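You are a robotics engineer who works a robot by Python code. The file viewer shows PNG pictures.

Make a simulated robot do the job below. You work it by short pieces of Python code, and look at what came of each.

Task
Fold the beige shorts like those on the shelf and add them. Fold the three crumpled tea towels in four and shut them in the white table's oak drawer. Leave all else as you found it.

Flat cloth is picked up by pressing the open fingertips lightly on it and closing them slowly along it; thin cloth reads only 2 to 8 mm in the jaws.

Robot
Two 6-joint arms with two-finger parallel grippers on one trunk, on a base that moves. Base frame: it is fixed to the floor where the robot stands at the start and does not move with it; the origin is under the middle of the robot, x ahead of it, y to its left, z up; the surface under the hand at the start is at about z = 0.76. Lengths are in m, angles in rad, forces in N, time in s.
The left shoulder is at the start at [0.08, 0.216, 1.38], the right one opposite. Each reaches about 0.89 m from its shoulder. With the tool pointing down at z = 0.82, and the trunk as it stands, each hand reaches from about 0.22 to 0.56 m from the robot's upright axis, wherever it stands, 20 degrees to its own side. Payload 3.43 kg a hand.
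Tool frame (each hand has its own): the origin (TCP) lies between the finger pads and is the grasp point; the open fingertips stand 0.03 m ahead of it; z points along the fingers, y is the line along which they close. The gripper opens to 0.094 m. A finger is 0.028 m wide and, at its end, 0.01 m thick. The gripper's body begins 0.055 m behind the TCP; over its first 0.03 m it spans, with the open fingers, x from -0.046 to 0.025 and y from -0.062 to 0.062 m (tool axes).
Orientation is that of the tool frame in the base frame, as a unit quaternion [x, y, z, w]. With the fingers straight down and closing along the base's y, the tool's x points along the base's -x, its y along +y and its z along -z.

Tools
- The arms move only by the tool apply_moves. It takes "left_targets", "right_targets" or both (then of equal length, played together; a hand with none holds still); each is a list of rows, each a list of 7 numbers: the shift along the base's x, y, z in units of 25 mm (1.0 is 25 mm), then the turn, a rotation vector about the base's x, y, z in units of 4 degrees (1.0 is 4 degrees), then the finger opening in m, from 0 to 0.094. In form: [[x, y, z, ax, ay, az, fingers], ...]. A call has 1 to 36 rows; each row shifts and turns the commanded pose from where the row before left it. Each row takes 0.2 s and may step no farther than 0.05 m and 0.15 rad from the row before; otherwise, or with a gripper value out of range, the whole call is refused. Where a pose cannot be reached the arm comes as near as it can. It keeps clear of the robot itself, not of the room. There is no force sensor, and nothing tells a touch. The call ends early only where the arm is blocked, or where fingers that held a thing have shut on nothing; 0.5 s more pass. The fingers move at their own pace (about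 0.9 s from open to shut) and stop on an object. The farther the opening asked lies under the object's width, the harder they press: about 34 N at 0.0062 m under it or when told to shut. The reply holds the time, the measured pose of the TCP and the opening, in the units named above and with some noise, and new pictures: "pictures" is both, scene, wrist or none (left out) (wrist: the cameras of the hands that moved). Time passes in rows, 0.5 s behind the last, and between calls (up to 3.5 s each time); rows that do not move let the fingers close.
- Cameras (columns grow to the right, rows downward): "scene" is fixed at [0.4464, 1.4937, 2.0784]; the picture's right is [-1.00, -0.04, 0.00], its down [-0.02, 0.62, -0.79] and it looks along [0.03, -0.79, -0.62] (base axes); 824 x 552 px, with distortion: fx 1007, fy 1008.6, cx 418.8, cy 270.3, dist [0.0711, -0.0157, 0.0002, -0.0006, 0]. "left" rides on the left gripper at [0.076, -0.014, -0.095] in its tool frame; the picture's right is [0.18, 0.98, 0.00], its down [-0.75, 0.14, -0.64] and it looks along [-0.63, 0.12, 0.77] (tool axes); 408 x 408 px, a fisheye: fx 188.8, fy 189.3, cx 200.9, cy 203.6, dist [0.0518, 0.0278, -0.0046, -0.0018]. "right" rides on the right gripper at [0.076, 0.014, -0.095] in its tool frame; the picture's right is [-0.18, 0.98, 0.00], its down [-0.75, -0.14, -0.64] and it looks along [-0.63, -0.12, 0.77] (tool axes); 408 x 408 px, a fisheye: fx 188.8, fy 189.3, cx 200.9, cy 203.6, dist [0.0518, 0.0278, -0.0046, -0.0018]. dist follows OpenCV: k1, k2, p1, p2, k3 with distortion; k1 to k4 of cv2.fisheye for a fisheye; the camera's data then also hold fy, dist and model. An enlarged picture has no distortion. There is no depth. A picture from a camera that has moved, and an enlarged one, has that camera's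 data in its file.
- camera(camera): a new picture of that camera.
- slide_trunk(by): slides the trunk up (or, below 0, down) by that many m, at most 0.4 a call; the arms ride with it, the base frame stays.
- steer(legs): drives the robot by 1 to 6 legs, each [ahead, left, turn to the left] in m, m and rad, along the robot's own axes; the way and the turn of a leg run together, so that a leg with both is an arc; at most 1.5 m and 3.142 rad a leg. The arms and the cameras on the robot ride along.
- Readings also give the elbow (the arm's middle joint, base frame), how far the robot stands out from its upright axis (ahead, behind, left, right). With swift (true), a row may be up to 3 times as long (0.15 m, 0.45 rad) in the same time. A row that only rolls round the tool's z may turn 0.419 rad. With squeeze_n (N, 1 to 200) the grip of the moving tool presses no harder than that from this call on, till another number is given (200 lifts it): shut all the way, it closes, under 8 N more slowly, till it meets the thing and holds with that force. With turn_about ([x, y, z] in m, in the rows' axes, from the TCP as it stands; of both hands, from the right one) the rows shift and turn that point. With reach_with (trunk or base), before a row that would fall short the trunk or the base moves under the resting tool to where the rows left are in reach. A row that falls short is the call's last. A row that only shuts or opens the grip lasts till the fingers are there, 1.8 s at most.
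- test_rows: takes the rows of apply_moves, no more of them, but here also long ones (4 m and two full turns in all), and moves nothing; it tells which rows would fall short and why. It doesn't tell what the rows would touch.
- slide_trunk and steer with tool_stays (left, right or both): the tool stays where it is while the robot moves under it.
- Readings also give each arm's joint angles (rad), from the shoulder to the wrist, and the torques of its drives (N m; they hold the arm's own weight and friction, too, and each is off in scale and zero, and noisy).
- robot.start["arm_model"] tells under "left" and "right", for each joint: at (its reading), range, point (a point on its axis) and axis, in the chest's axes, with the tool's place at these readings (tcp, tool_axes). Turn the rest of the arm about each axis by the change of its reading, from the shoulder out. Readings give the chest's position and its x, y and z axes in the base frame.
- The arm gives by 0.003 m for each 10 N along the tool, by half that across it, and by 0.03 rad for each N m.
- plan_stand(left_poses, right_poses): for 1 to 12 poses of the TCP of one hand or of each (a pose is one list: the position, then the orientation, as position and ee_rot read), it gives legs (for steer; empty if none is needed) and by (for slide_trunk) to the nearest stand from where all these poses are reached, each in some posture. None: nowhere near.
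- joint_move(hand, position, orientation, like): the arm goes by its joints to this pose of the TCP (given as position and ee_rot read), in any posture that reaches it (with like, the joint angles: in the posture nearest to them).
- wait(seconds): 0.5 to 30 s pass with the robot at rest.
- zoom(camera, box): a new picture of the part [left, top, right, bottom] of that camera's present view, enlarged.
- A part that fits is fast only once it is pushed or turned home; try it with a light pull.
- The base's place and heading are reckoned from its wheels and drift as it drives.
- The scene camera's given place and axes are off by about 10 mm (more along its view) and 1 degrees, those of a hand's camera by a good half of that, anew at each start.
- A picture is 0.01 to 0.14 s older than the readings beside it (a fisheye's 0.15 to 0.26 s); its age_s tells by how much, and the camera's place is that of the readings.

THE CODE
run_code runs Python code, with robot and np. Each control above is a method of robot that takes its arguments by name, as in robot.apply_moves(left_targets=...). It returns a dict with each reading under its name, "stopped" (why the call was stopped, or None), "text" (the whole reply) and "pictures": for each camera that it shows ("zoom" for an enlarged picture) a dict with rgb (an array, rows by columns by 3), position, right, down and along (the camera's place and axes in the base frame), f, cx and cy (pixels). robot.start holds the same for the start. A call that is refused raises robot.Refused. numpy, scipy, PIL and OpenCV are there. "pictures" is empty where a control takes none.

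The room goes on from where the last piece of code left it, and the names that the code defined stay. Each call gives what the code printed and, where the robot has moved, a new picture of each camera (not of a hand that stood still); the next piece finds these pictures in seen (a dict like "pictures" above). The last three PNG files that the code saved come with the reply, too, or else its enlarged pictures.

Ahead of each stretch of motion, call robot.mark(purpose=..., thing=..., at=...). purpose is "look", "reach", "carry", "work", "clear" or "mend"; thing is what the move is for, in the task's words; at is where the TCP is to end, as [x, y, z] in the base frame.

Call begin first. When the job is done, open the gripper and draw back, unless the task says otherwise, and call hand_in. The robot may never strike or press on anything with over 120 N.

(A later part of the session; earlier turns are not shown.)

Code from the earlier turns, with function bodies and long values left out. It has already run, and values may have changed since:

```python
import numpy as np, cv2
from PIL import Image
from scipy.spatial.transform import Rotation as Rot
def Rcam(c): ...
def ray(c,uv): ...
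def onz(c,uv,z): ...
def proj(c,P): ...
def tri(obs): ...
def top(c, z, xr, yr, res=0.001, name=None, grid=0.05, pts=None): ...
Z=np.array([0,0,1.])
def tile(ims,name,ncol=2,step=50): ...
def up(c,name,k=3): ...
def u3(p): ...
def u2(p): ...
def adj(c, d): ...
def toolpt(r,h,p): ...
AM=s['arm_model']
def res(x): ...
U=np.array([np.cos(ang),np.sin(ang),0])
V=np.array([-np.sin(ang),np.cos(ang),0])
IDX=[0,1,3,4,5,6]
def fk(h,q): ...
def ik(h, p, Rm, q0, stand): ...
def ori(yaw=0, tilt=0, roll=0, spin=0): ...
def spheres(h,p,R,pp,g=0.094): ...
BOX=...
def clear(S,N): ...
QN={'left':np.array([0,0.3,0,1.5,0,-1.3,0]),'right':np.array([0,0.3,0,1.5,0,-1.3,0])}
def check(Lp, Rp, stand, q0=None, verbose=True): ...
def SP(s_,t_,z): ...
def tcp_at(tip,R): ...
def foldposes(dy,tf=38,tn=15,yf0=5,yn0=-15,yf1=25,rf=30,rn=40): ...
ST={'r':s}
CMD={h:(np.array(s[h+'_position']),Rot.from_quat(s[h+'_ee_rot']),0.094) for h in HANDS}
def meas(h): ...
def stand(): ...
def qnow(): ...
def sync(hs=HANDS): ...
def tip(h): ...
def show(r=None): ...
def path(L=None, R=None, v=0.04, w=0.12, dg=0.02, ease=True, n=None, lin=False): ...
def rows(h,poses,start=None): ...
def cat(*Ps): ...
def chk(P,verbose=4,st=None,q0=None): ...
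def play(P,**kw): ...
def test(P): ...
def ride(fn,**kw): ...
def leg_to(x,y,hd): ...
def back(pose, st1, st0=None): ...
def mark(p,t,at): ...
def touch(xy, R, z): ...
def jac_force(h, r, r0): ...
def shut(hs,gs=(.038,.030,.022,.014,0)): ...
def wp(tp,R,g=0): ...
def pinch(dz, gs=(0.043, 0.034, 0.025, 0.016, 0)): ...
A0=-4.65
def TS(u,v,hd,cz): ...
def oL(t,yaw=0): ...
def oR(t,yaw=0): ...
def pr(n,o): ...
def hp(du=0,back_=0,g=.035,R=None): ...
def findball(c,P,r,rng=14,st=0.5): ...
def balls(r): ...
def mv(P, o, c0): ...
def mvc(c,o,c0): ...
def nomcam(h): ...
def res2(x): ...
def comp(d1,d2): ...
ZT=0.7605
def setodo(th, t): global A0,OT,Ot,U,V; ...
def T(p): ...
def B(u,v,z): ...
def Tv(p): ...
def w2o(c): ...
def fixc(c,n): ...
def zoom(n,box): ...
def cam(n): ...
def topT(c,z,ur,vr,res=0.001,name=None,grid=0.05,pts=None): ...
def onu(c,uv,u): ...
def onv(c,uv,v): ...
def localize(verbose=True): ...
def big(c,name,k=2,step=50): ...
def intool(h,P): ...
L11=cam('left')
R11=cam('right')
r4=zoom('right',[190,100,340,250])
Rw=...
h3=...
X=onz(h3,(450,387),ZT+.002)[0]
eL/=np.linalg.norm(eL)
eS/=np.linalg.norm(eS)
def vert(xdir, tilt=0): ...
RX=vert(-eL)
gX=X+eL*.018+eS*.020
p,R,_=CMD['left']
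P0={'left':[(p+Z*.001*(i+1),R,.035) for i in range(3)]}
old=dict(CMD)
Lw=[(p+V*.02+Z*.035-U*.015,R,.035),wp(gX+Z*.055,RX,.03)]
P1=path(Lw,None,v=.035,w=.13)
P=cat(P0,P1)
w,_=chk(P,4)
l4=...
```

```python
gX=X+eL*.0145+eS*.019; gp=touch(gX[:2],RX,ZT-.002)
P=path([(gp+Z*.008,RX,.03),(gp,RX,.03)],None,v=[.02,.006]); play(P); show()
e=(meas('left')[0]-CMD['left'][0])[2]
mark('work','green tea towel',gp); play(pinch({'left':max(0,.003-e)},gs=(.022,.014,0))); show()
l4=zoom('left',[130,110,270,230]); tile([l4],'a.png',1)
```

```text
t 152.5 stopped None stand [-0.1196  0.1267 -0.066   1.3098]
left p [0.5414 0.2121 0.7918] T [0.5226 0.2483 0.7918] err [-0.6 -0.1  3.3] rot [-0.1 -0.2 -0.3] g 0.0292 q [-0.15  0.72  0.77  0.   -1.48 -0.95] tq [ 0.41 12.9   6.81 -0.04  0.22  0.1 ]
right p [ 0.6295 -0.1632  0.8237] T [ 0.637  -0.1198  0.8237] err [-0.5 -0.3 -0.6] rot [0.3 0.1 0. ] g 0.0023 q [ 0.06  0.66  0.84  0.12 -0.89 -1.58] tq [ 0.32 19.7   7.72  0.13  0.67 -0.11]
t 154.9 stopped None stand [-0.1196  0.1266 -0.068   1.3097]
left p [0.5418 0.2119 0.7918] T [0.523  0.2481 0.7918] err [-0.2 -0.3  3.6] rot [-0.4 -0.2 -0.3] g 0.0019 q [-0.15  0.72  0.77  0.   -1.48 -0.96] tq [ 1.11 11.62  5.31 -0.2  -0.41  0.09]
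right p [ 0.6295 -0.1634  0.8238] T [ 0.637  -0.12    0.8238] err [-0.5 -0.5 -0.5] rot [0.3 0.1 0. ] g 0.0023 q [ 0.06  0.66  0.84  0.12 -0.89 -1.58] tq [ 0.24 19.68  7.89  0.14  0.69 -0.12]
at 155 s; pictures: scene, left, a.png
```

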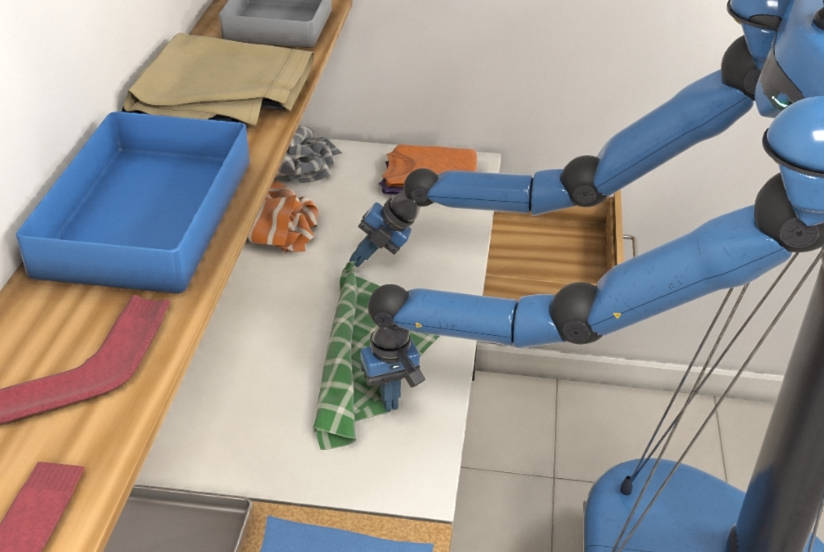

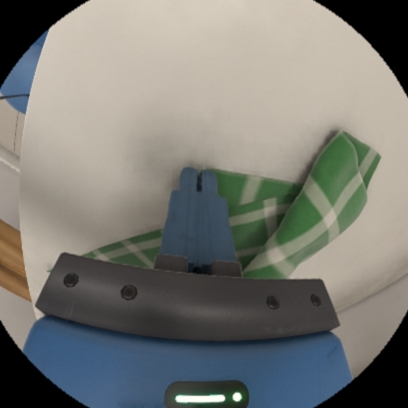

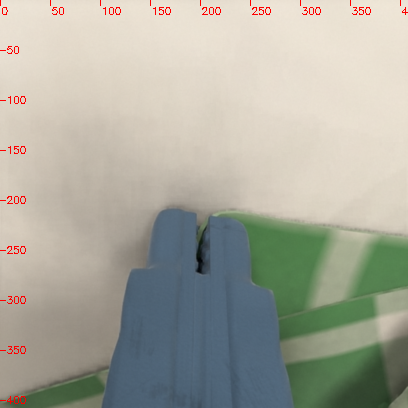

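```python
Rw=[wp(B(.62,-.108,.88),ori(A0+5,34,0,84),0),wp(B(.46,-.075,1.10),oR(45),0)]
Lw=[wp(B(.515,.262,.87),ori(A0,14,0,-72),0),wp(B(.46,.315,1.10),oL(45),0)]
P=path(Lw,Rw,v=[.025,.035]); w,_=chk(P,4)
if w>0.003:
    mark('work','green tea towel',Lw[-1][0]); play(P); show()
```

```text
0 l e0.000 q[-0.15  0.69  0.83 -0.   -1.5  -0.96] dq0.06 m0.51 (0.055, 'table', 'finger') | r e0.000 q[ 0.06  0.66  0.86  0.1  -0.91 -1.58] dq0.02 m0.83 (0.079, 'table', 'body') | arms 0.276 body/body
 4 l e0.000 q[-0.14  0.51  1.42 -0.03 -1.71 -1.11] dq0.13 m0.30 (0.147, 'table', 'finger') | r e0.000 q[ 0.04  0.57  1.26  0.08 -1.23 -1.59] dq0.10 m0.77 (0.149, 'table', 'body') | arms 0.278 body/body
 8 l e0.000 q[-0.13  0.41  1.89 -0.08 -1.81 -1.31] dq0.11 m0.19 (0.237, 'shelf', 'body') | r e0.000 q[ 0.01  0.44  1.75  0.03 -1.51 -1.56] dq0.13 m0.50 (0.19, 'shelf', 'body') | arms 0.278 body/body
12 l e0.000 q[-0.06  0.41  2.26 -0.05 -1.91 -1.53] dq0.08 m0.09 (0.286, 'shelf', 'finger') | r e0.000 q[-0.06  0.4   2.25 -0.04 -1.88 -1.54] dq0.11 m0.13 (0.223, 'drawer', 'upper') | arms 0.285 body/body
13 l e0.000 q[-0.05  0.41  2.3  -0.04 -1.93 -1.55] dq0.03 m0.08 (0.289, 'table', 'upper') | r e0.000 q[-0.07  0.41  2.3  -0.05 -1.93 -1.54] dq0.05 m0.08 (0.226, 'drawer', 'upper') | arms 0.286 body/body
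rows 14 worst 0.012
t 158.3 stopped None stand [-0.1196  0.1267 -0.066   1.3097]
left p [0.4617 0.2848 1.1222] T [0.4379 0.3152 1.1222] err [-0.8  0.2  1. ] rot [ 0.1  0.4 -0.4] g 0.0017 q [-0.06  0.42  2.3  -0.04 -1.94 -1.55] tq [ 0.34 10.18  5.45 -0.15  1.11  0.1 ]
right p [ 0.4351 -0.1053  1.1205] T [ 0.439  -0.0758  1.1205] err [ 0.1 -0.8 -0.7] rot [0.4 0.4 0.2] g 0.0023 q [-0.06  0.41  2.3  -0.04 -1.94 -1.54] tq [ 0.64 13.69  4.99  0.03  0.98 -0.13]
at 159 s; pictures: scene, right, left
```

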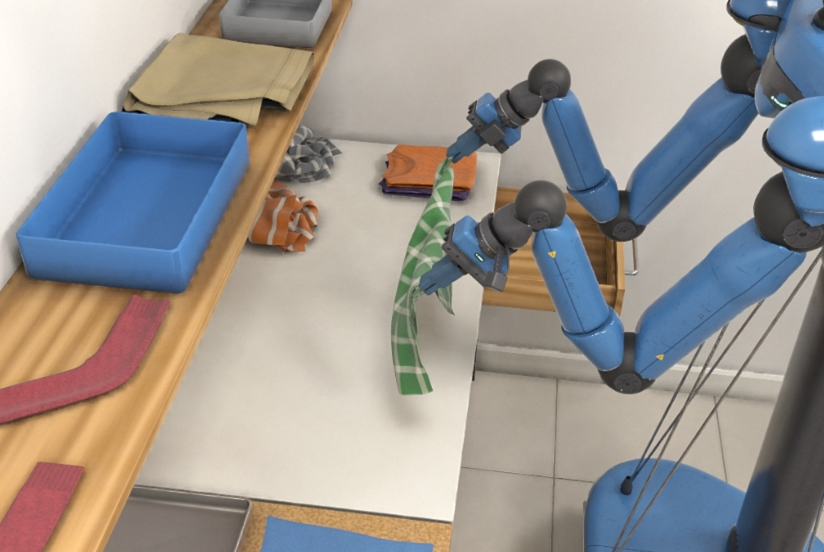

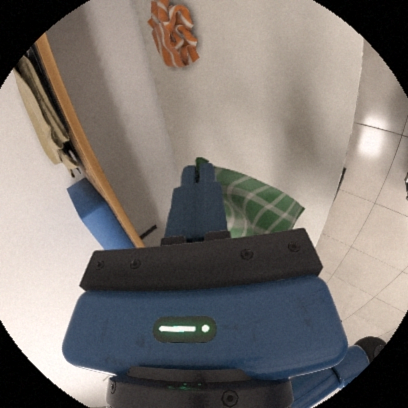

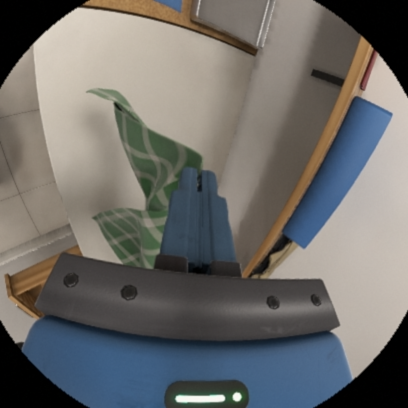

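```python
h4=zoom('scene',[360,130,540,420]); L12=cam('left');R12=cam('right'); l4=zoom('left',[30,60,230,280]); r4=zoom('right',[170,60,370,280]); tile([h4],'a.png',1); tile([l4,r4],'b.png',2)
```

```text
at 161 s; pictures: a.png, b.png
```

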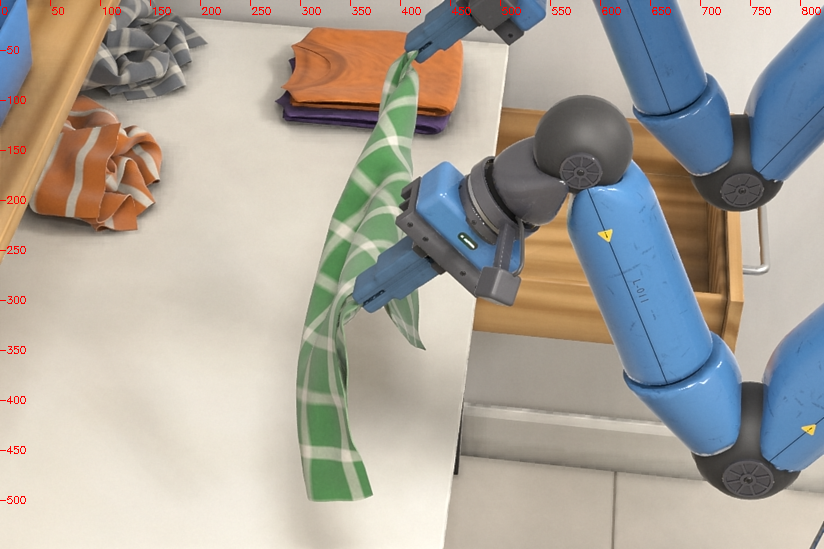

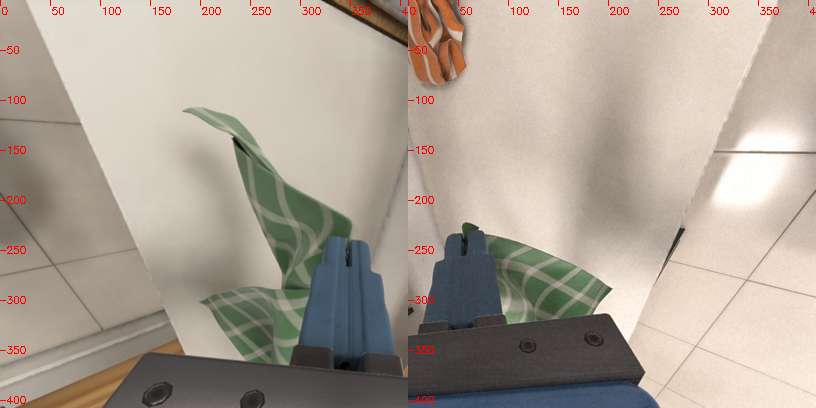

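```python
pr('D',[(l4,(184,110)),(h4,(373,496))]); pr('Y',[(l4,(200,300)),(r4,(203,288)),(h4,(426,349))]); print(T(tip('left')),T(tip('right')))
a=zoom('scene',[410,135,480,215]); b=zoom('scene',[380,220,470,330]); tile([a,b],'a.png',2); c=zoom('right',[170,135,260,225]); big(c,'b.png')
```

```text
D [0.4399 0.3564 0.9155] [0.0007 0.0007]
Y [0.4187 0.1128 0.8762] [0.0023 0.0003 0.0022]
[0.459  0.3151 1.1008] [ 0.46   -0.0756  1.0991]
at 161 s; pictures: a.png, b.png
```

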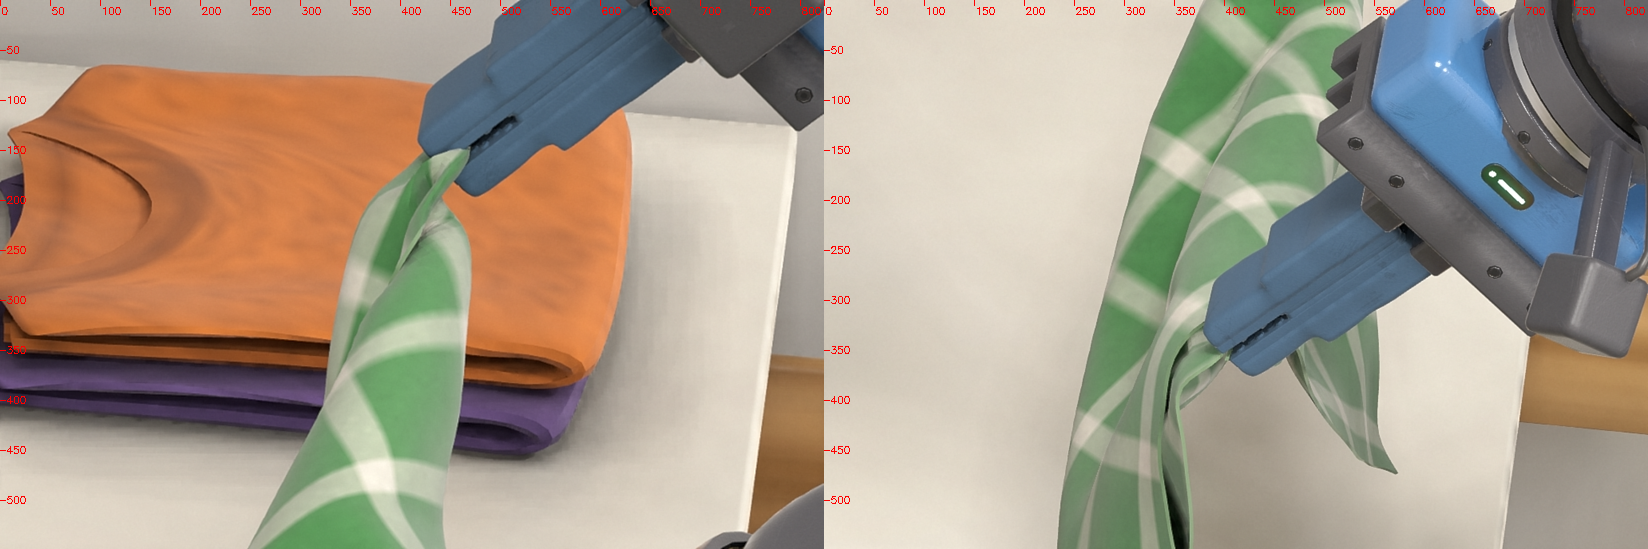

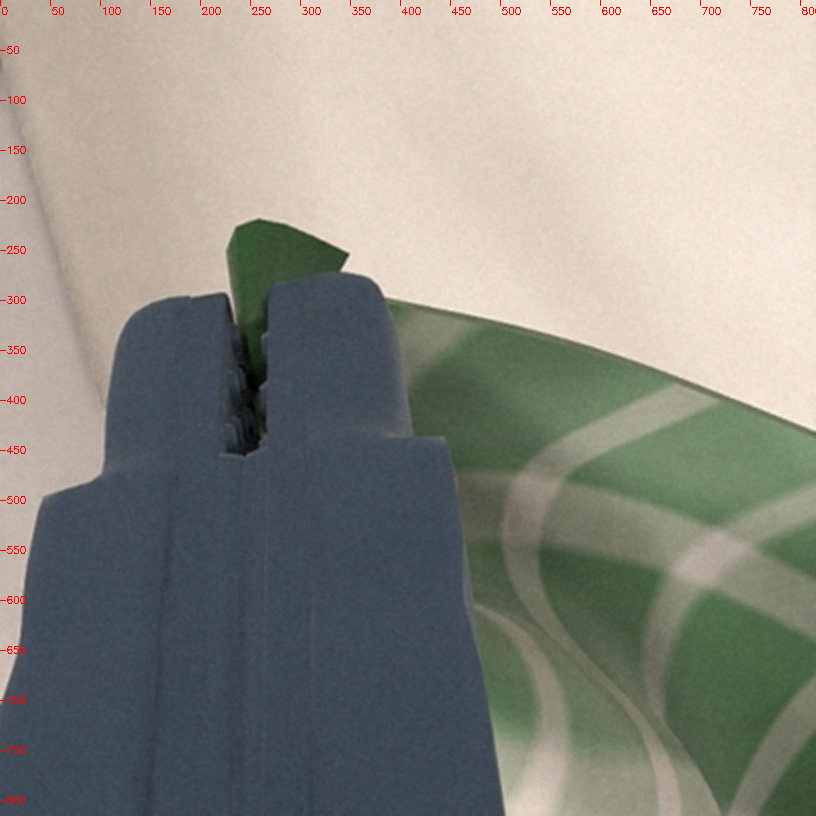

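```python
Rw=[wp(B(.47,-.075,1.02),oR(44),0),wp(B(.52,-.075,.95),oR(42),0),wp(B(.665,-.075,.80),oR(36),0)]
Lw=[wp(B(.47,.315,1.02),oL(44),0),wp(B(.52,.315,.95),oL(42),0),wp(B(.665,.315,.80),oL(36),0)]
P=path(Lw,Rw,v=[.03,.028,.03]); w,_=chk(P,6)
if w>0.003:
    mark('mend','green tea towel',Lw[-1][0]); play(P); show()
    h3=zoom('scene',[270,240,500,480]); tile([h3],'a.png',1)
```

```text
0 l e0.000 q[-0.06  0.38  2.29 -0.04 -1.89 -1.55] dq0.05 m0.12 (0.29, 'shelf', 'finger') | r e0.000 q[-0.06  0.38  2.29 -0.05 -1.89 -1.54] dq0.04 m0.11 (0.22, 'drawer', 'upper') | arms 0.286 body/body
 6 l e0.000 q[-0.05  0.28  1.9  -0.03 -1.44 -1.54] dq0.10 m0.56 (0.209, 'table', 'body') | r e0.000 q[-0.05  0.28  1.9  -0.04 -1.45 -1.52] dq0.10 m0.56 (0.204, 'drawer', 'upper') | arms 0.286 body/body
12 l e0.000 q[-0.04  0.58  1.06 -0.02 -1.   -1.53] dq0.19 m1.01 (0.095, 'table', 'body') | r e0.000 q[-0.04  0.57  1.08 -0.03 -1.   -1.52] dq0.19 m1.01 (0.095, 'table', 'body') | arms 0.286 body/body
14 l e0.000 q[-0.03  0.72  0.73 -0.02 -0.83 -1.53] dq0.13 m0.70 (0.072, 'table', 'body') | r e0.000 q[-0.04  0.71  0.75 -0.03 -0.84 -1.52] dq0.12 m0.72 (0.072, 'table', 'body') | arms 0.286 body/body
rows 15 worst 0.017
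t 164.0 stopped None stand [-0.1196  0.1267 -0.066   1.3097]
left p [0.6696 0.2704 0.8246] T [0.6463 0.3155 0.8246] err [-1.   0.6  0.3] rot [-0.2 -0.   0.1] g 0.0017 q [-0.04  0.71  0.76 -0.02 -0.84 -1.53] tq [ 0.76 15.14  9.39 -0.16  0.74  0.05]
right p [ 0.6435 -0.1193  0.8231] T [ 0.6478 -0.0751  0.8231] err [ 0.5 -0.1 -1.2] rot [ 0.4 -0.2 -0. ] g 0.0023 q [-0.03  0.71  0.76 -0.02 -0.83 -1.52] tq [ 0.72 20.38  7.67  0.12  0.75 -0.14]
at 164 s; pictures: scene, right, left, a.png
```

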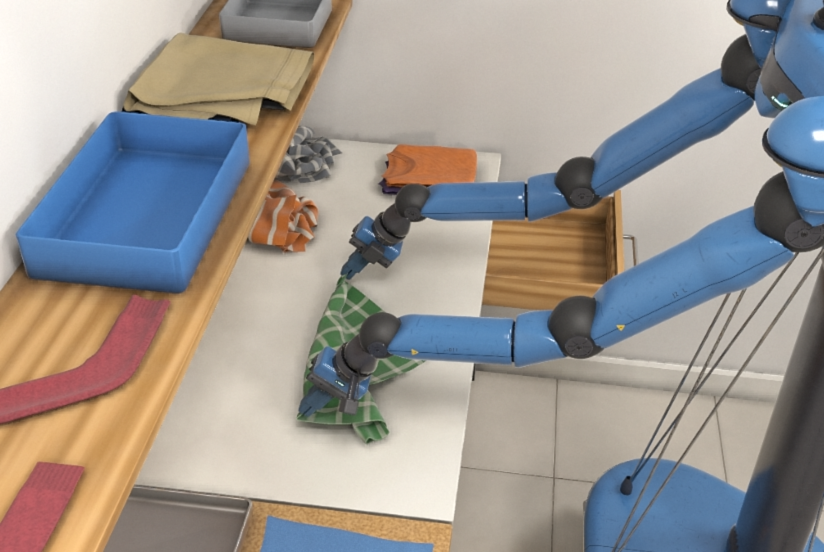

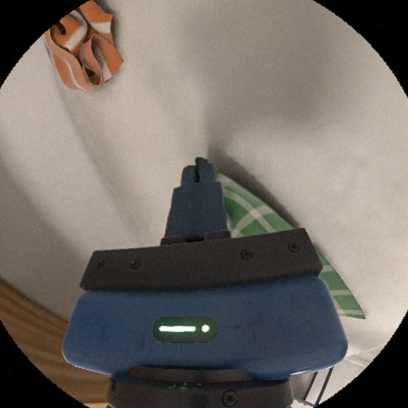

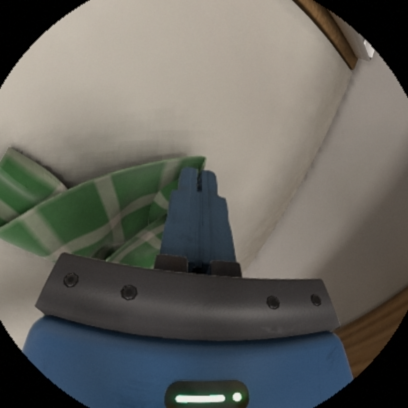

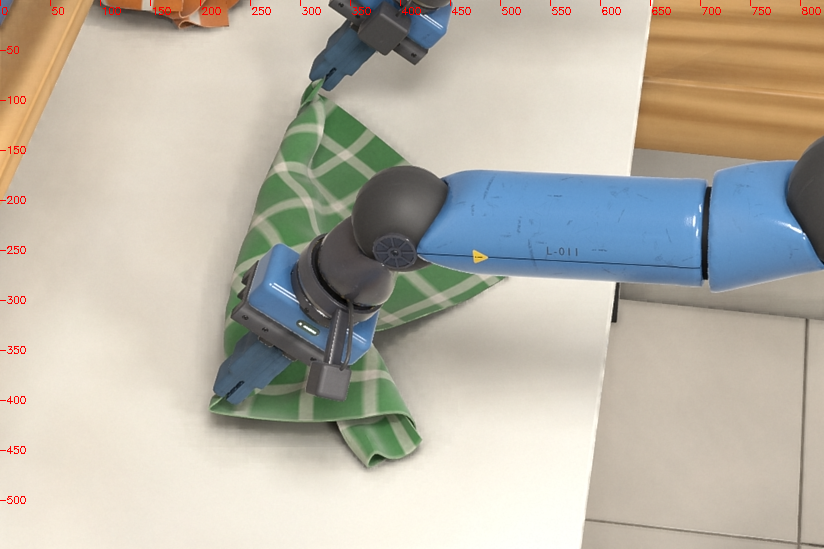

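```python
R13=cam('right'); r4=zoom('right',[200,150,390,340]); l4=zoom('left',[0,110,230,290]); big(r4,'a.png'); big(l4,'b.png')
Y=onz(R13,(365,318),ZT+.002)[0]; print(T(Y),proj(h3,Y),np.linalg.norm(Y-tip('right')))
```

```text
[0.452  0.1165 0.7625] [[530.3721 275.2833]] 0.28904491031687163
at 164 s; pictures: a.png, b.png
```

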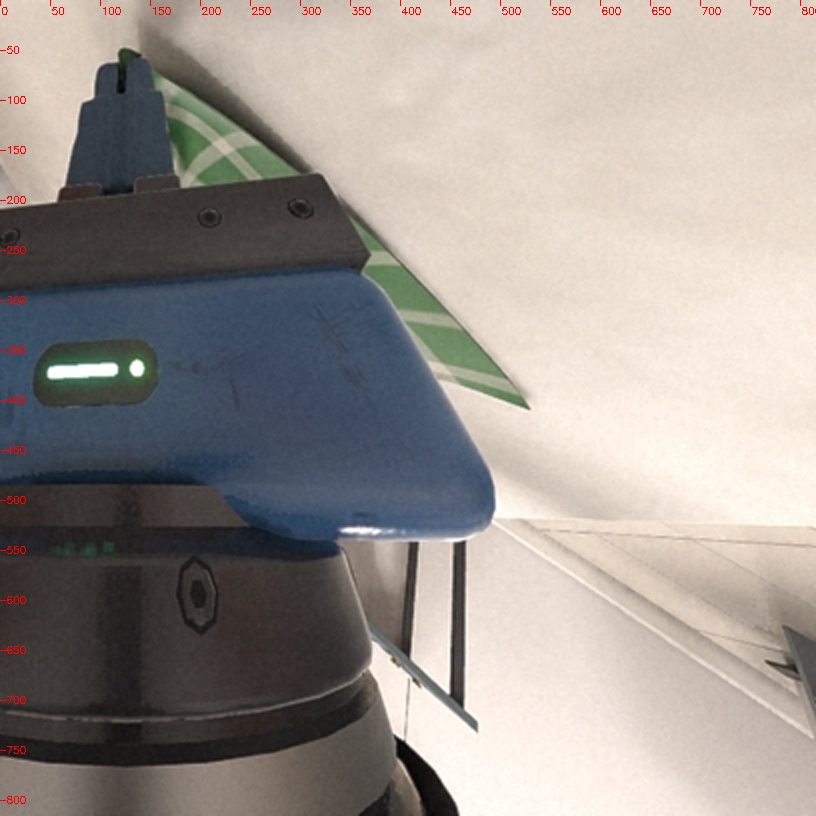

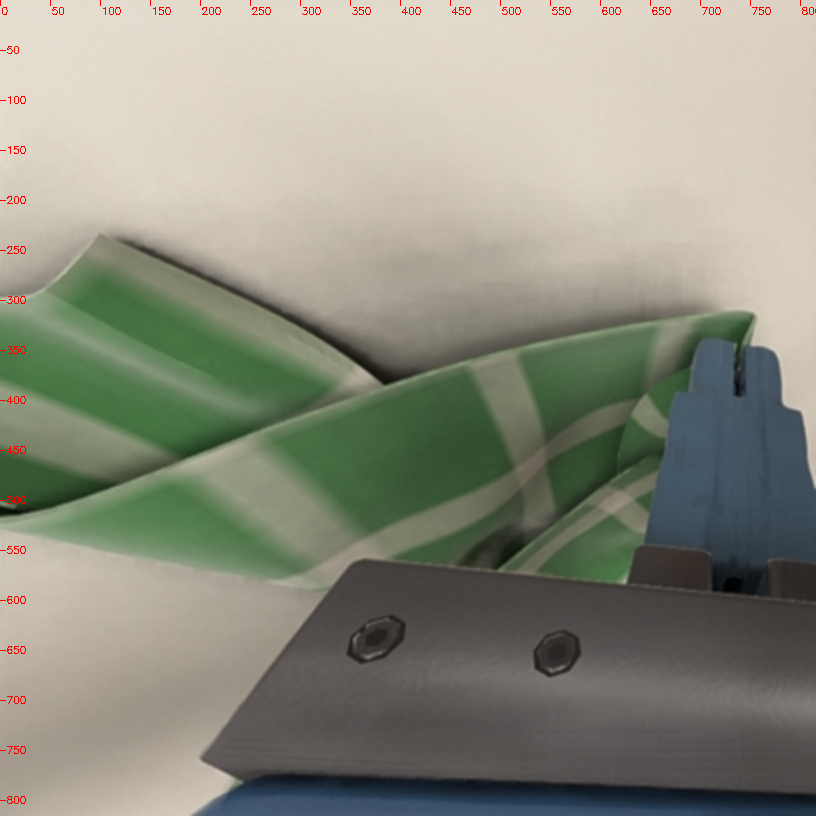

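```python
eS=tip('right')-Y; eS[2]=0; eS/=np.linalg.norm(eS); eL=np.cross(Z,eS)
RX=vert(-eS); gX=Y+eS*.016+eL*.02
p,R,_=CMD['left']
P0={'left':[(p+Z*.001*(i+1),R,.03) for i in range(3)]}; old=dict(CMD); CMD['left']=P0['left'][-1]
Lw=[(p+V*.005+Z*.04-U*.02,R,.03),wp(gX+Z*.055,RX,.03)]
P1=path(Lw,None,v=.04,w=.13); CMD.update(old); P=cat(P0,P1); w,_=chk(P,4)
if w>0.003:
    mark('mend','green tea towel',gX+Z*.03); play(P); show()
    l4=zoom('left',[110,70,290,250]); h4=zoom('scene',[270,240,500,480]); tile([h4],'a.png',1)
    tc=T(Y); topT(l4,ZT+.002,(tc[0]-.05,tc[0]+.09),(tc[1]-.07,tc[1]+.07),.0003,'b.png',.01,pts=[T(Y),T(gX)])
```

```text
0 l e0.000 q[-0.03  0.72  0.74 -0.02 -0.83 -1.53] dq0.03 m0.70 (0.071, 'table', 'finger') | r e0.000 q[-0.04  0.71  0.75 -0.03 -0.84 -1.52] dq0.01 m0.72 (0.072, 'table', 'body') | arms 0.286 body/body
 4 l e0.000 q[-0.03  0.61  1.06 -0.02 -1.06 -1.53] dq0.17 m0.95 (0.11, 'table', 'finger') | r e0.000 q[-0.04  0.71  0.75 -0.03 -0.84 -1.52] dq0.00 m0.72 (0.072, 'table', 'body') | arms 0.293 body/body
 8 l e0.000 q[-0.14  0.57  1.21 -0.11 -1.48 -1.01] dq0.13 m0.53 (0.114, 'table', 'finger') | r e0.000 q[-0.04  0.71  0.75 -0.03 -0.84 -1.52] dq0.00 m0.72 (0.072, 'table', 'body') | arms 0.249 body/body
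12 l e0.000 q[-0.36  0.64  1.09 -0.02 -1.71 -0.42] dq0.14 m0.30 (0.107, 'table', 'finger') | r e0.000 q[-0.04  0.71  0.75 -0.03 -0.84 -1.52] dq0.00 m0.72 (0.072, 'table', 'body') | arms 0.127 body/fore
13 l e0.000 q[-0.39  0.66  1.05 -0.   -1.71 -0.35] dq0.07 m0.30 (0.105, 'table', 'finger') | r e0.000 q[-0.04  0.71  0.75 -0.03 -0.84 -1.52] dq0.00 m0.72 (0.072, 'table', 'body') | arms 0.110 body/fore
rows 14 worst 0.045
t 167.5 stopped None stand [-0.1196  0.1267 -0.066   1.3097]
left p [0.486  0.0887 0.8478] T [0.476  0.1213 0.8478] err [-1.2  0.7  0.3] rot [-0.1 -0.2 -0.1] g 0.0296 q [-0.39  0.64  1.08  0.   -1.72 -0.35] tq [ 1.19 14.68  8.78 -0.01  0.01  0.04]
right p [ 0.6436 -0.1194  0.8233] T [ 0.6479 -0.0751  0.8233] err [ 0.6 -0.2 -1. ] rot [0.4 0.1 0. ] g 0.0023 q [-0.03  0.71  0.75 -0.02 -0.84 -1.52] tq [ 0.25 20.11  7.92  0.    0.73 -0.1 ]
at 168 s; pictures: scene, left, a.png, b.png
```

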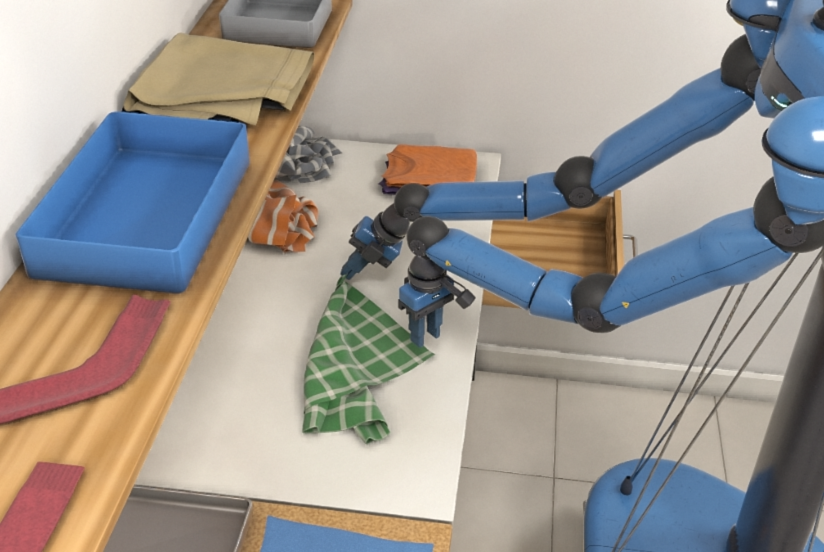

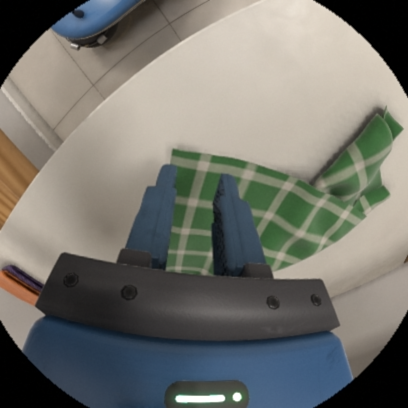

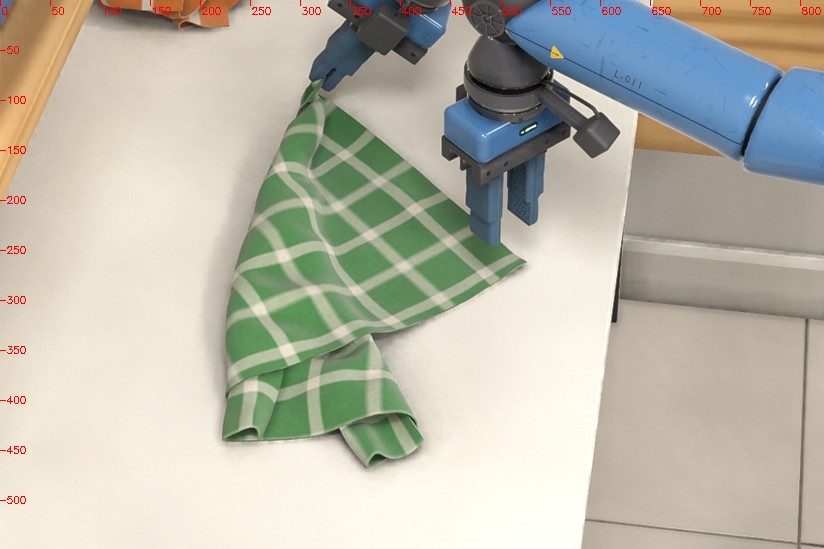

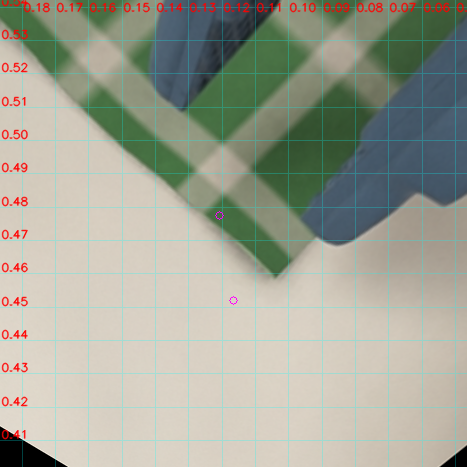

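```python
import time, inspect
show()
print(stand())
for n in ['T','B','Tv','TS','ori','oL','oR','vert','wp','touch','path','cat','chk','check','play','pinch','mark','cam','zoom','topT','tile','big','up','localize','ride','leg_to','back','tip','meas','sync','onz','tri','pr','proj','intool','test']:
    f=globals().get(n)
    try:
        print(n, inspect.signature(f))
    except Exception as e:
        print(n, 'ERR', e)
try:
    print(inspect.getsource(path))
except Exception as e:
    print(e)
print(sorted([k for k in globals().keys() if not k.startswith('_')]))
```

```text
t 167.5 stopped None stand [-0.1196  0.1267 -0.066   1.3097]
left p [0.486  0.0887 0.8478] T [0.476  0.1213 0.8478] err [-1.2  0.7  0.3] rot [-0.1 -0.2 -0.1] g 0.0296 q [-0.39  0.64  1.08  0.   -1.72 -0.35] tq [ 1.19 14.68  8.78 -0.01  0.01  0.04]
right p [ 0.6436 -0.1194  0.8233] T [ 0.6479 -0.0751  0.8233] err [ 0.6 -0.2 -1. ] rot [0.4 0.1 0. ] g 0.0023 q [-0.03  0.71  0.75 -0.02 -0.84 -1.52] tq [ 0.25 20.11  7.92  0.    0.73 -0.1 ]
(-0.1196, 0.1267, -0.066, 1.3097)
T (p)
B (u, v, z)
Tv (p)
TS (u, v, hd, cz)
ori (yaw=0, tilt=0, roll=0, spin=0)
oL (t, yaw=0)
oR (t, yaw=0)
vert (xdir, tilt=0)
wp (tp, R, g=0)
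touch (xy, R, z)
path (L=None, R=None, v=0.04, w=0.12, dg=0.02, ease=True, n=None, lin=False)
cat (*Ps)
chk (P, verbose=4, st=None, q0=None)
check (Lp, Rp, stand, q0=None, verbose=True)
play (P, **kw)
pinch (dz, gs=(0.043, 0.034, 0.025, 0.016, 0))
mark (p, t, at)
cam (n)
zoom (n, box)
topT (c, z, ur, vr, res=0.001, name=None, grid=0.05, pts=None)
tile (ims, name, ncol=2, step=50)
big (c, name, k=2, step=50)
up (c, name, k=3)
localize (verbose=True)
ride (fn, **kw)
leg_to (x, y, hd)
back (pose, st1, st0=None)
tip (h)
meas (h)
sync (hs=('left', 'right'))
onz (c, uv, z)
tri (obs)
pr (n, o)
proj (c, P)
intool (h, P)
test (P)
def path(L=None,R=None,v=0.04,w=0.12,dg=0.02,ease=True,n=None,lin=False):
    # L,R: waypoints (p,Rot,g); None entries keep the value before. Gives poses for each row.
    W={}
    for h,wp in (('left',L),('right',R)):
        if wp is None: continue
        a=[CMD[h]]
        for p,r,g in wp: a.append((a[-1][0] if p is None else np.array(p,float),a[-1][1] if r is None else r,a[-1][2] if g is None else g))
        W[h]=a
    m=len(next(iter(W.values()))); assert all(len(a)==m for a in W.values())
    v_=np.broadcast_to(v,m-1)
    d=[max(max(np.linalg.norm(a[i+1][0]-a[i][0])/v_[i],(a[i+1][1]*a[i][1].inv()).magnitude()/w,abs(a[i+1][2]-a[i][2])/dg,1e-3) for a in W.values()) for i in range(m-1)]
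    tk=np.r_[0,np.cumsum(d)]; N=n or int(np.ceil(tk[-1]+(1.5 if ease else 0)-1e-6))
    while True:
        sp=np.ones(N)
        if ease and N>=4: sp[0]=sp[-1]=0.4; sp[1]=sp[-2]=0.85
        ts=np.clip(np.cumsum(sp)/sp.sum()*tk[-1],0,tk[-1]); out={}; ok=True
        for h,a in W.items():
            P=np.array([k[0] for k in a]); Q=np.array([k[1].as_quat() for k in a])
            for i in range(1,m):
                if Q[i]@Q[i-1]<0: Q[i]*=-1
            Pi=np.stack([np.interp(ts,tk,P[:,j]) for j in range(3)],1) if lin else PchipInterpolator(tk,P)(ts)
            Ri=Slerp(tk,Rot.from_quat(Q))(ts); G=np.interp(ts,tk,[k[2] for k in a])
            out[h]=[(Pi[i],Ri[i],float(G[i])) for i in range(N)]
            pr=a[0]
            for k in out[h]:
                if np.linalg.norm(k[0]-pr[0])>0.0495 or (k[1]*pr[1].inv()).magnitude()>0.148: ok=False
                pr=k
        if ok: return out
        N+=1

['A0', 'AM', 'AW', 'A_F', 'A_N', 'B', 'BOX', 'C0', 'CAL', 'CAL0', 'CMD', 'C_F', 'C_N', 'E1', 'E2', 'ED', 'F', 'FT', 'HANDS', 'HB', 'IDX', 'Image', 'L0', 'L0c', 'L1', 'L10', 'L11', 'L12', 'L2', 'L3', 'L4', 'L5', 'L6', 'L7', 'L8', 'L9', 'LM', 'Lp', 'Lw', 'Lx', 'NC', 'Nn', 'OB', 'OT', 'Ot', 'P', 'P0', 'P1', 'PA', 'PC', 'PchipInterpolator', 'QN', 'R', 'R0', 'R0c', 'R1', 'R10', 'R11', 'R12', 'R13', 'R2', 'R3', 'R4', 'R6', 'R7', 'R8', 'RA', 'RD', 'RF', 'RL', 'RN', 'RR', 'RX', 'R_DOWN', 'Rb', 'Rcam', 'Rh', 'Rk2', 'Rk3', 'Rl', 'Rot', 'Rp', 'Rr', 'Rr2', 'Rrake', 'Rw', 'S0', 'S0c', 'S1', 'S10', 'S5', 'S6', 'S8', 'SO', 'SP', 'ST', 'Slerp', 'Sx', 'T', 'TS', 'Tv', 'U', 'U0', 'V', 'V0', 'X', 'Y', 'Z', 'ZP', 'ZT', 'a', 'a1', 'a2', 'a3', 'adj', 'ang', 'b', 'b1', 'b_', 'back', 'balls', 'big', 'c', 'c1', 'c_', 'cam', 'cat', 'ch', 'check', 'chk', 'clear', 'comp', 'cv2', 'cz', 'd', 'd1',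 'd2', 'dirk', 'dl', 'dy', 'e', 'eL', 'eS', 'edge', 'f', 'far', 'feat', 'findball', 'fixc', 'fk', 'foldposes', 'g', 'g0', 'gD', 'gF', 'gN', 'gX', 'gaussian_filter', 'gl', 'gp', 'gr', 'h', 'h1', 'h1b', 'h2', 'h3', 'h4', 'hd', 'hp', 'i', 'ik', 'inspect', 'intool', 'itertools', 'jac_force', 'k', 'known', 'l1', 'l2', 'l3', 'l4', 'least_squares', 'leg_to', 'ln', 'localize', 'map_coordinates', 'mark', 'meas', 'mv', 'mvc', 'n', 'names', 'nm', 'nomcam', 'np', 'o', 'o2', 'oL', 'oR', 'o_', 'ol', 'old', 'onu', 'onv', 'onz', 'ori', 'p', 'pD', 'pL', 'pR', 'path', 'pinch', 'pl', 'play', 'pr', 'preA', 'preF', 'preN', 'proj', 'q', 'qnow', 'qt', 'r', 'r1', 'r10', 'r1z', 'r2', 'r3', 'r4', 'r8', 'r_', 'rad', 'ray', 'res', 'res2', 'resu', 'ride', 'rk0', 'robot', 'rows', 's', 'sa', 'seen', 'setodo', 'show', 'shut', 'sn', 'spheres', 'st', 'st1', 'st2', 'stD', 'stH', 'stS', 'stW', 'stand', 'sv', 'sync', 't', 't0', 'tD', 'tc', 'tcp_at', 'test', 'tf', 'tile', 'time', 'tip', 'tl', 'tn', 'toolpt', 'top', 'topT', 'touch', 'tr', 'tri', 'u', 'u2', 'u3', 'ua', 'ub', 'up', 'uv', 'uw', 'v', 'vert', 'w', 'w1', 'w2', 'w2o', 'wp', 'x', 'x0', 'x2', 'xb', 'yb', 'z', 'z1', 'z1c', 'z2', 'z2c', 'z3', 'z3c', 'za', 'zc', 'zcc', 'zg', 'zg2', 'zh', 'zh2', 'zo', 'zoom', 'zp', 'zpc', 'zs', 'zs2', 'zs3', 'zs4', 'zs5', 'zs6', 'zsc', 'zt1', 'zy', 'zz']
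at 168 s; pictures: none, as the robot has not moved
```

```python
print(BOX)
print(U,V,Z,A0,ZT,OT)
print(RX.as_matrix().round(3), eS, eL, Y)
```

```text
{'table': ((0.381, -0.66, 0.6), (1.06, 1.6, 0.7605)), 'shelf': ((0.745, -0.66, 1.11), (1.06, 1.6, 1.147)), 'wall': ((1.05, -1, 0), (1.5, 2, 3)), 'side': ((-1, -1.5, 0), (1.5, -0.66, 3)), 'tray': ((0.71, 0.49, 0.7), (1.05, 0.9, 0.795)), 'bluebin': ((0.78, 0.06, 1.14), (1.05, 0.47, 1.23)), 'greybin': ((0.78, -0.62, 1.14), (1.0, -0.37, 1.22)), 'bracket': ((0.78, -0.6, 1.09), (1.05, -0.57, 1.12)), 'shirts': ((0.44, -0.63, 0.7), (0.66, -0.41, 0.8)), 'drawer': ((0.035, -0.6, 0.62), (1.0, -0.19, 0.732))}
[ 0.9975 -0.0707  0.    ] [0.0707 0.9975 0.    ] [0. 0. 1.] -4.052863400517264 0.7605 -0.013912658249125062
[[-0.696  0.718  0.   ]
 [ 0.718  0.696  0.   ]
 [ 0.     0.    -1.   ]] [ 0.6957 -0.7183  0.    ] [ 0.7183  0.6957 -0.    ] [0.4617 0.0856 0.7625]
at 168 s; pictures: none, as the robot has not moved
```

```python
cs=cam('scene'); cl=cam('left'); cr=cam('right')
Image.fromarray(cs['rgb']).save('s.png')
tile([cv2.resize(cl['rgb'],None,fx=2,fy=2,interpolation=cv2.INTER_CUBIC),cv2.resize(cr['rgb'],None,fx=2,fy=2,interpolation=cv2.INTER_CUBIC)],'h.png')
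```

```text
at 168 s; pictures: s.png, h.png
```

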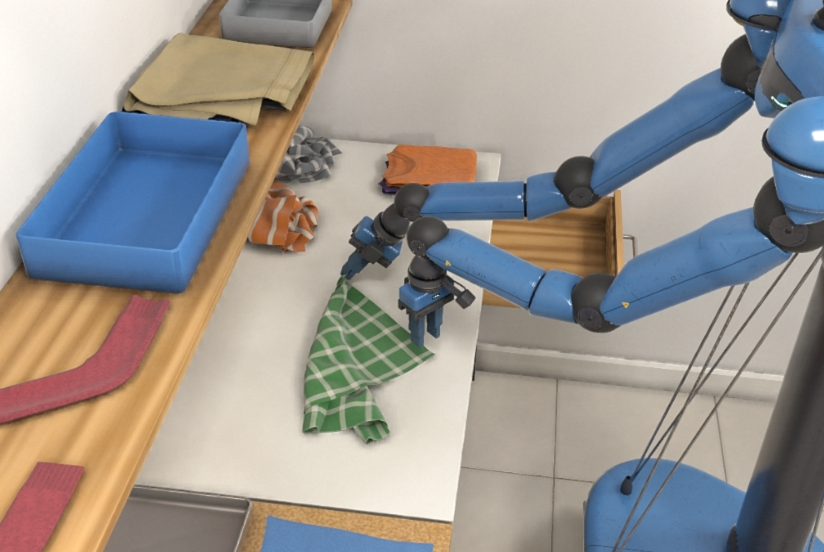

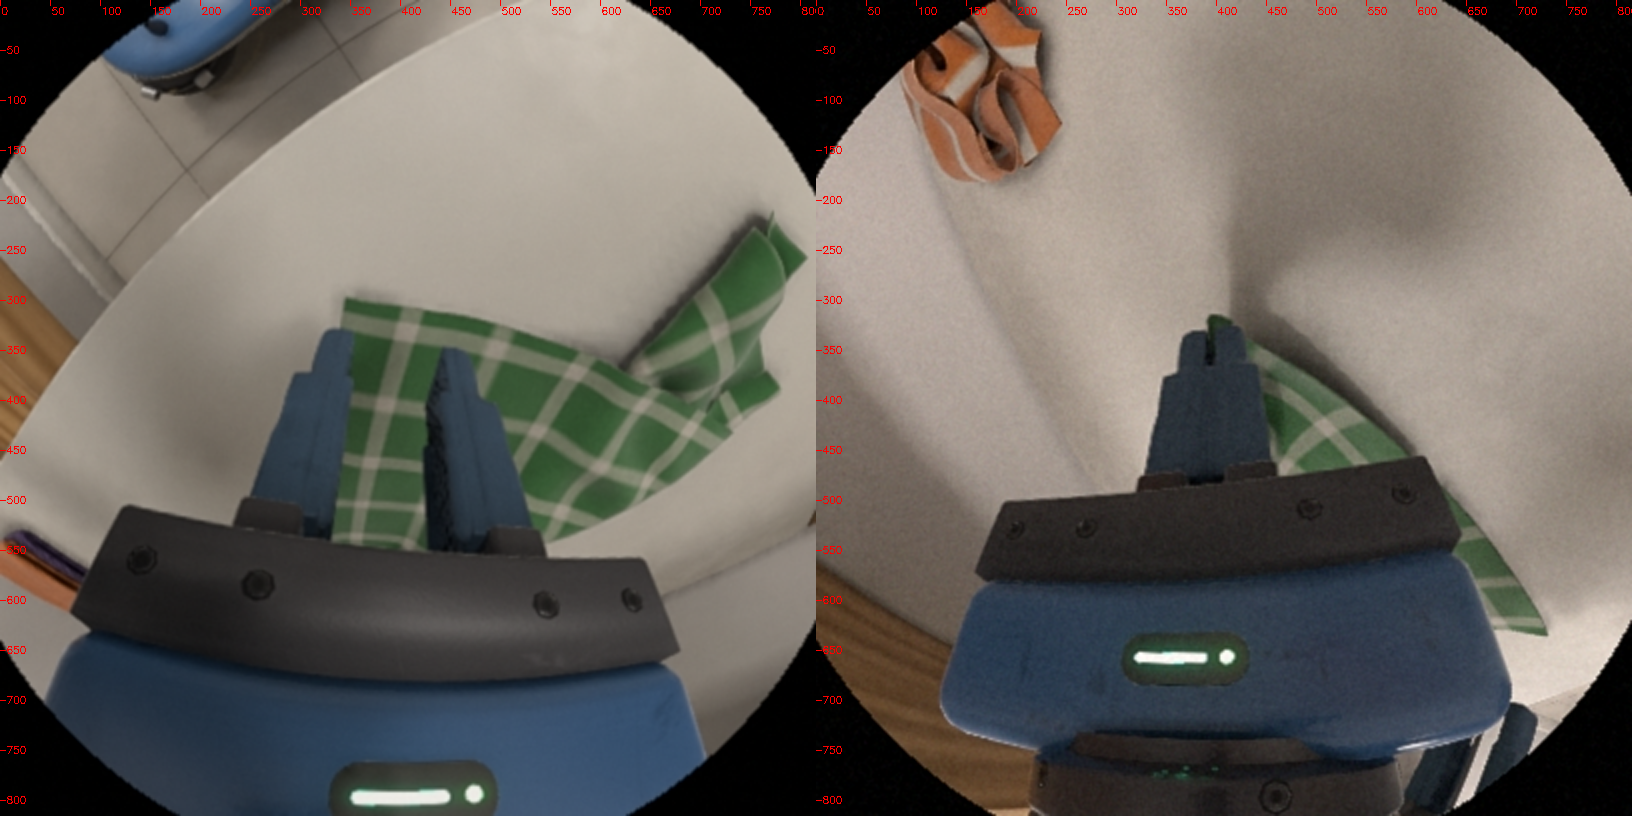

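```python
cl=cam('left'); cs=cam('scene')
print(T(onz(cl,[[346/2-.25,297/2-.25]],ZT+.003)[0]), T(onz(cs,[[434,355]],ZT+.003)[0]))
pr('Y',[(cl,[[346/2-.25,297/2-.25]]),(cs,[[434,355]])])
topT(cl,ZT+.003,(0.38,0.75),(-0.1,0.4),0.0006,'t1.png')
zs=zoom('scene',[280,250,480,460]); tile([zs],'t2.png',1)
```

```text
[0.4584 0.1047 0.7635] [0.4586 0.1043 0.7635]
Y [0.4584 0.1048 0.7639] [0.0001 0.0001]
at 168 s; pictures: t1.png, t2.png
```

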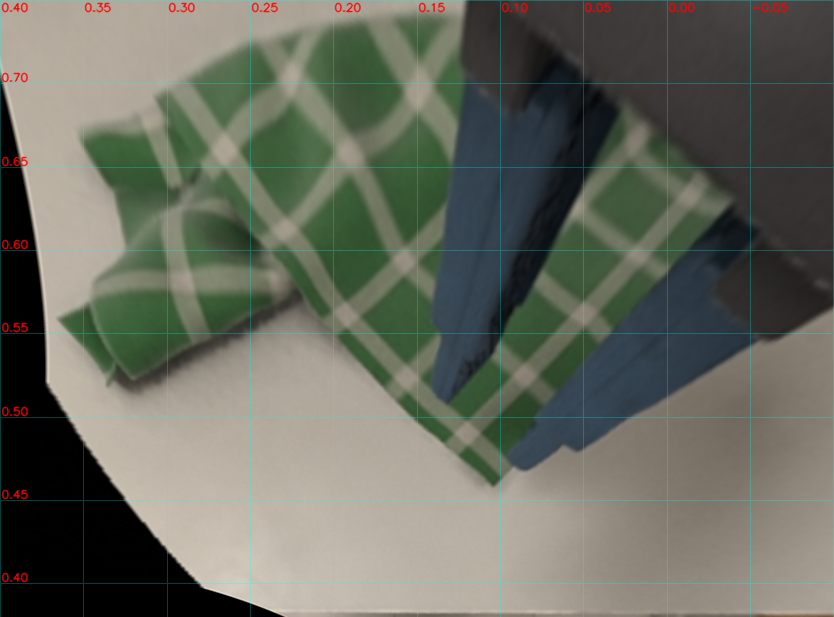

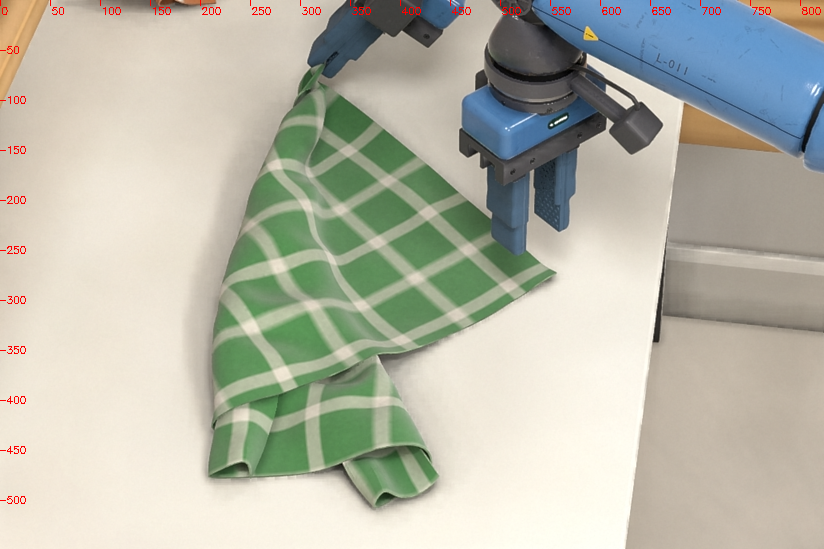

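```python
print(np.round(np.array(AM['left']['range'])[IDX],2)); print(np.round(np.array(AM['right']['range'])[IDX],2)); print(QN, IDX)
print(ST['r']['text'])
```

```text
[[-1.87  1.87]
 [-1.15  2.16]
 [ 0.03  2.57]
 [-2.86  2.86]
 [-2.01  2.01]
 [-3.    3.  ]]
[[-1.87  1.87]
 [-1.15  2.16]
 [ 0.03  2.57]
 [-2.86  2.86]
 [-2.01  2.01]
 [-3.    3.  ]]
{'left': array([ 0. ,  0.3,  0. ,  1.5,  0. , -1.3,  0. ]), 'right': array([ 0. ,  0.3,  0. ,  1.5,  0. , -1.3,  0. ])} [0, 1, 3, 4, 5, 6]
t: 167.5
left_position: [0.486, 0.0887, 0.8478]
left_ee_rot: [0.391, 0.921, 0.0, 0.002]
left_grip_width: 0.0296
left_joint angles: [-0.387, 0.644, 0.0, 1.077, 0.0, -1.717, -0.347]
left_joint torques: [1.19, 14.68, 0.37, 8.78, -0.01, 0.01, 0.04]
left_elbow: [0.198, 0.229, 1.042]
right_position: [0.6436, -0.1194, 0.8233]
right_ee_rot: [-0.648, 0.697, -0.223, 0.212]
right_grip_width: 0.0023
right_joint angles: [-0.033, 0.714, 0.0, 0.752, -0.023, -0.841, -1.522]
right_joint torques: [0.25, 20.11, 0.4, 7.92, 0.0, 0.73, -0.1]
right_elbow: [0.212, -0.101, 1.06]
left joints allow a turn about the tool's z of: [2.618, -3.316]
trunk travel left (down, up): [-0.641, 0.199]
robot x, y, heading: [-0.1196, 0.1267, -0.066]
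stands out: [0.8, 0.38, 0.36, 0.37]
chest position: [-0.118, 0.1281, 1.3097]
chest axes: [[0.9977, -0.0671, -0.0003], [0.0671, 0.9977, -0.0001], [0.0003, 0.0001, 1.0]]
at 168 s; pictures: none, as the robot has not moved
```

```python
def oT(spin,tilt=0,roll=0): return ori(A0,tilt,roll,spin)
def q_guess(h,R,st,p):
    q=np.array(QN[h],float); sy=1 if h=='left' else -1
    sh=np.array([st[0],st[1]])+Rot.from_euler('z',st[2]).apply([.08,sy*.216,0])[:2]
    az=np.arctan2(p[1]-sh[1],p[0]-sh[0]); q[0]=(az-st[2]+np.pi)%(2*np.pi)-np.pi
    x=R.apply([1,0,0]); sp=(np.arctan2(-x[1],-x[0])-az+np.pi)%(2*np.pi)-np.pi; q[6]=-sp; q[1]=.7;q[3]=1.1;q[5]=-1.6
    return q
def score(Lp,Rp,st,verbose=False):
    q0={'left':q_guess('left',Lp[0][1],st,Lp[0][0]),'right':q_guess('right',Rp[0][1],st,Rp[0][0])}
    return check(Lp,Rp,st,q0,verbose)[0]
out=[]
for vc in (0.1,0.0):
  for hd in (0,-20,-35,-50):
    best=[]
    for ub in (-.12,-.04,.04,.1):
      for dv in (-.05,.05,.15,.25,.35):
        for cz in (1.31,1.40):
          for sl,sr in ((-179,0),):
            st=TS(ub,vc+dv,hd,cz)
            Lp=[wp(B(.615,vc,z),oT(sl),.06) for z in (.76,.93)]; Rp=[wp(B(.45,vc,z),oT(sr),.06) for z in (.76,.93)]
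            best.append((round(score(Lp,Rp,st),3),ub,round(vc+dv,2),cz))
    best.sort(reverse=True); print(vc,hd,best[:5])
  break
```

```text
0.1 0 [(-0.394, -0.04, 0.05, 1.31), (-0.411, -0.12, 0.05, 1.31), (-0.413, -0.04, 0.05, 1.4), (-0.432, 0.04, 0.05, 1.4), (-0.447, 0.04, 0.05, 1.31)]
0.1 -20 [(-0.331, -0.12, 0.05, 1.31), (-0.38, -0.04, 0.05, 1.31), (-0.399, 0.04, 0.05, 1.4), (-0.443, 0.1, 0.05, 1.4), (-0.476, -0.12, 0.15, 1.31)]
0.1 -35 [(-0.278, -0.12, 0.05, 1.31), (-0.332, 0.04, 0.05, 1.4), (-0.375, 0.1, 0.05, 1.4), (-0.379, -0.04, 0.05, 1.31), (-0.435, -0.12, 0.15, 1.4)]
0.1 -50 [(-0.227, 0.04, 0.05, 1.4), (-0.25, 0.1, 0.05, 1.4), (-0.259, -0.04, 0.05, 1.4), (-0.326, -0.12, 0.05, 1.31), (-0.367, -0.04, 0.05, 1.31)]
at 168 s; pictures: none, as the robot has not moved
```

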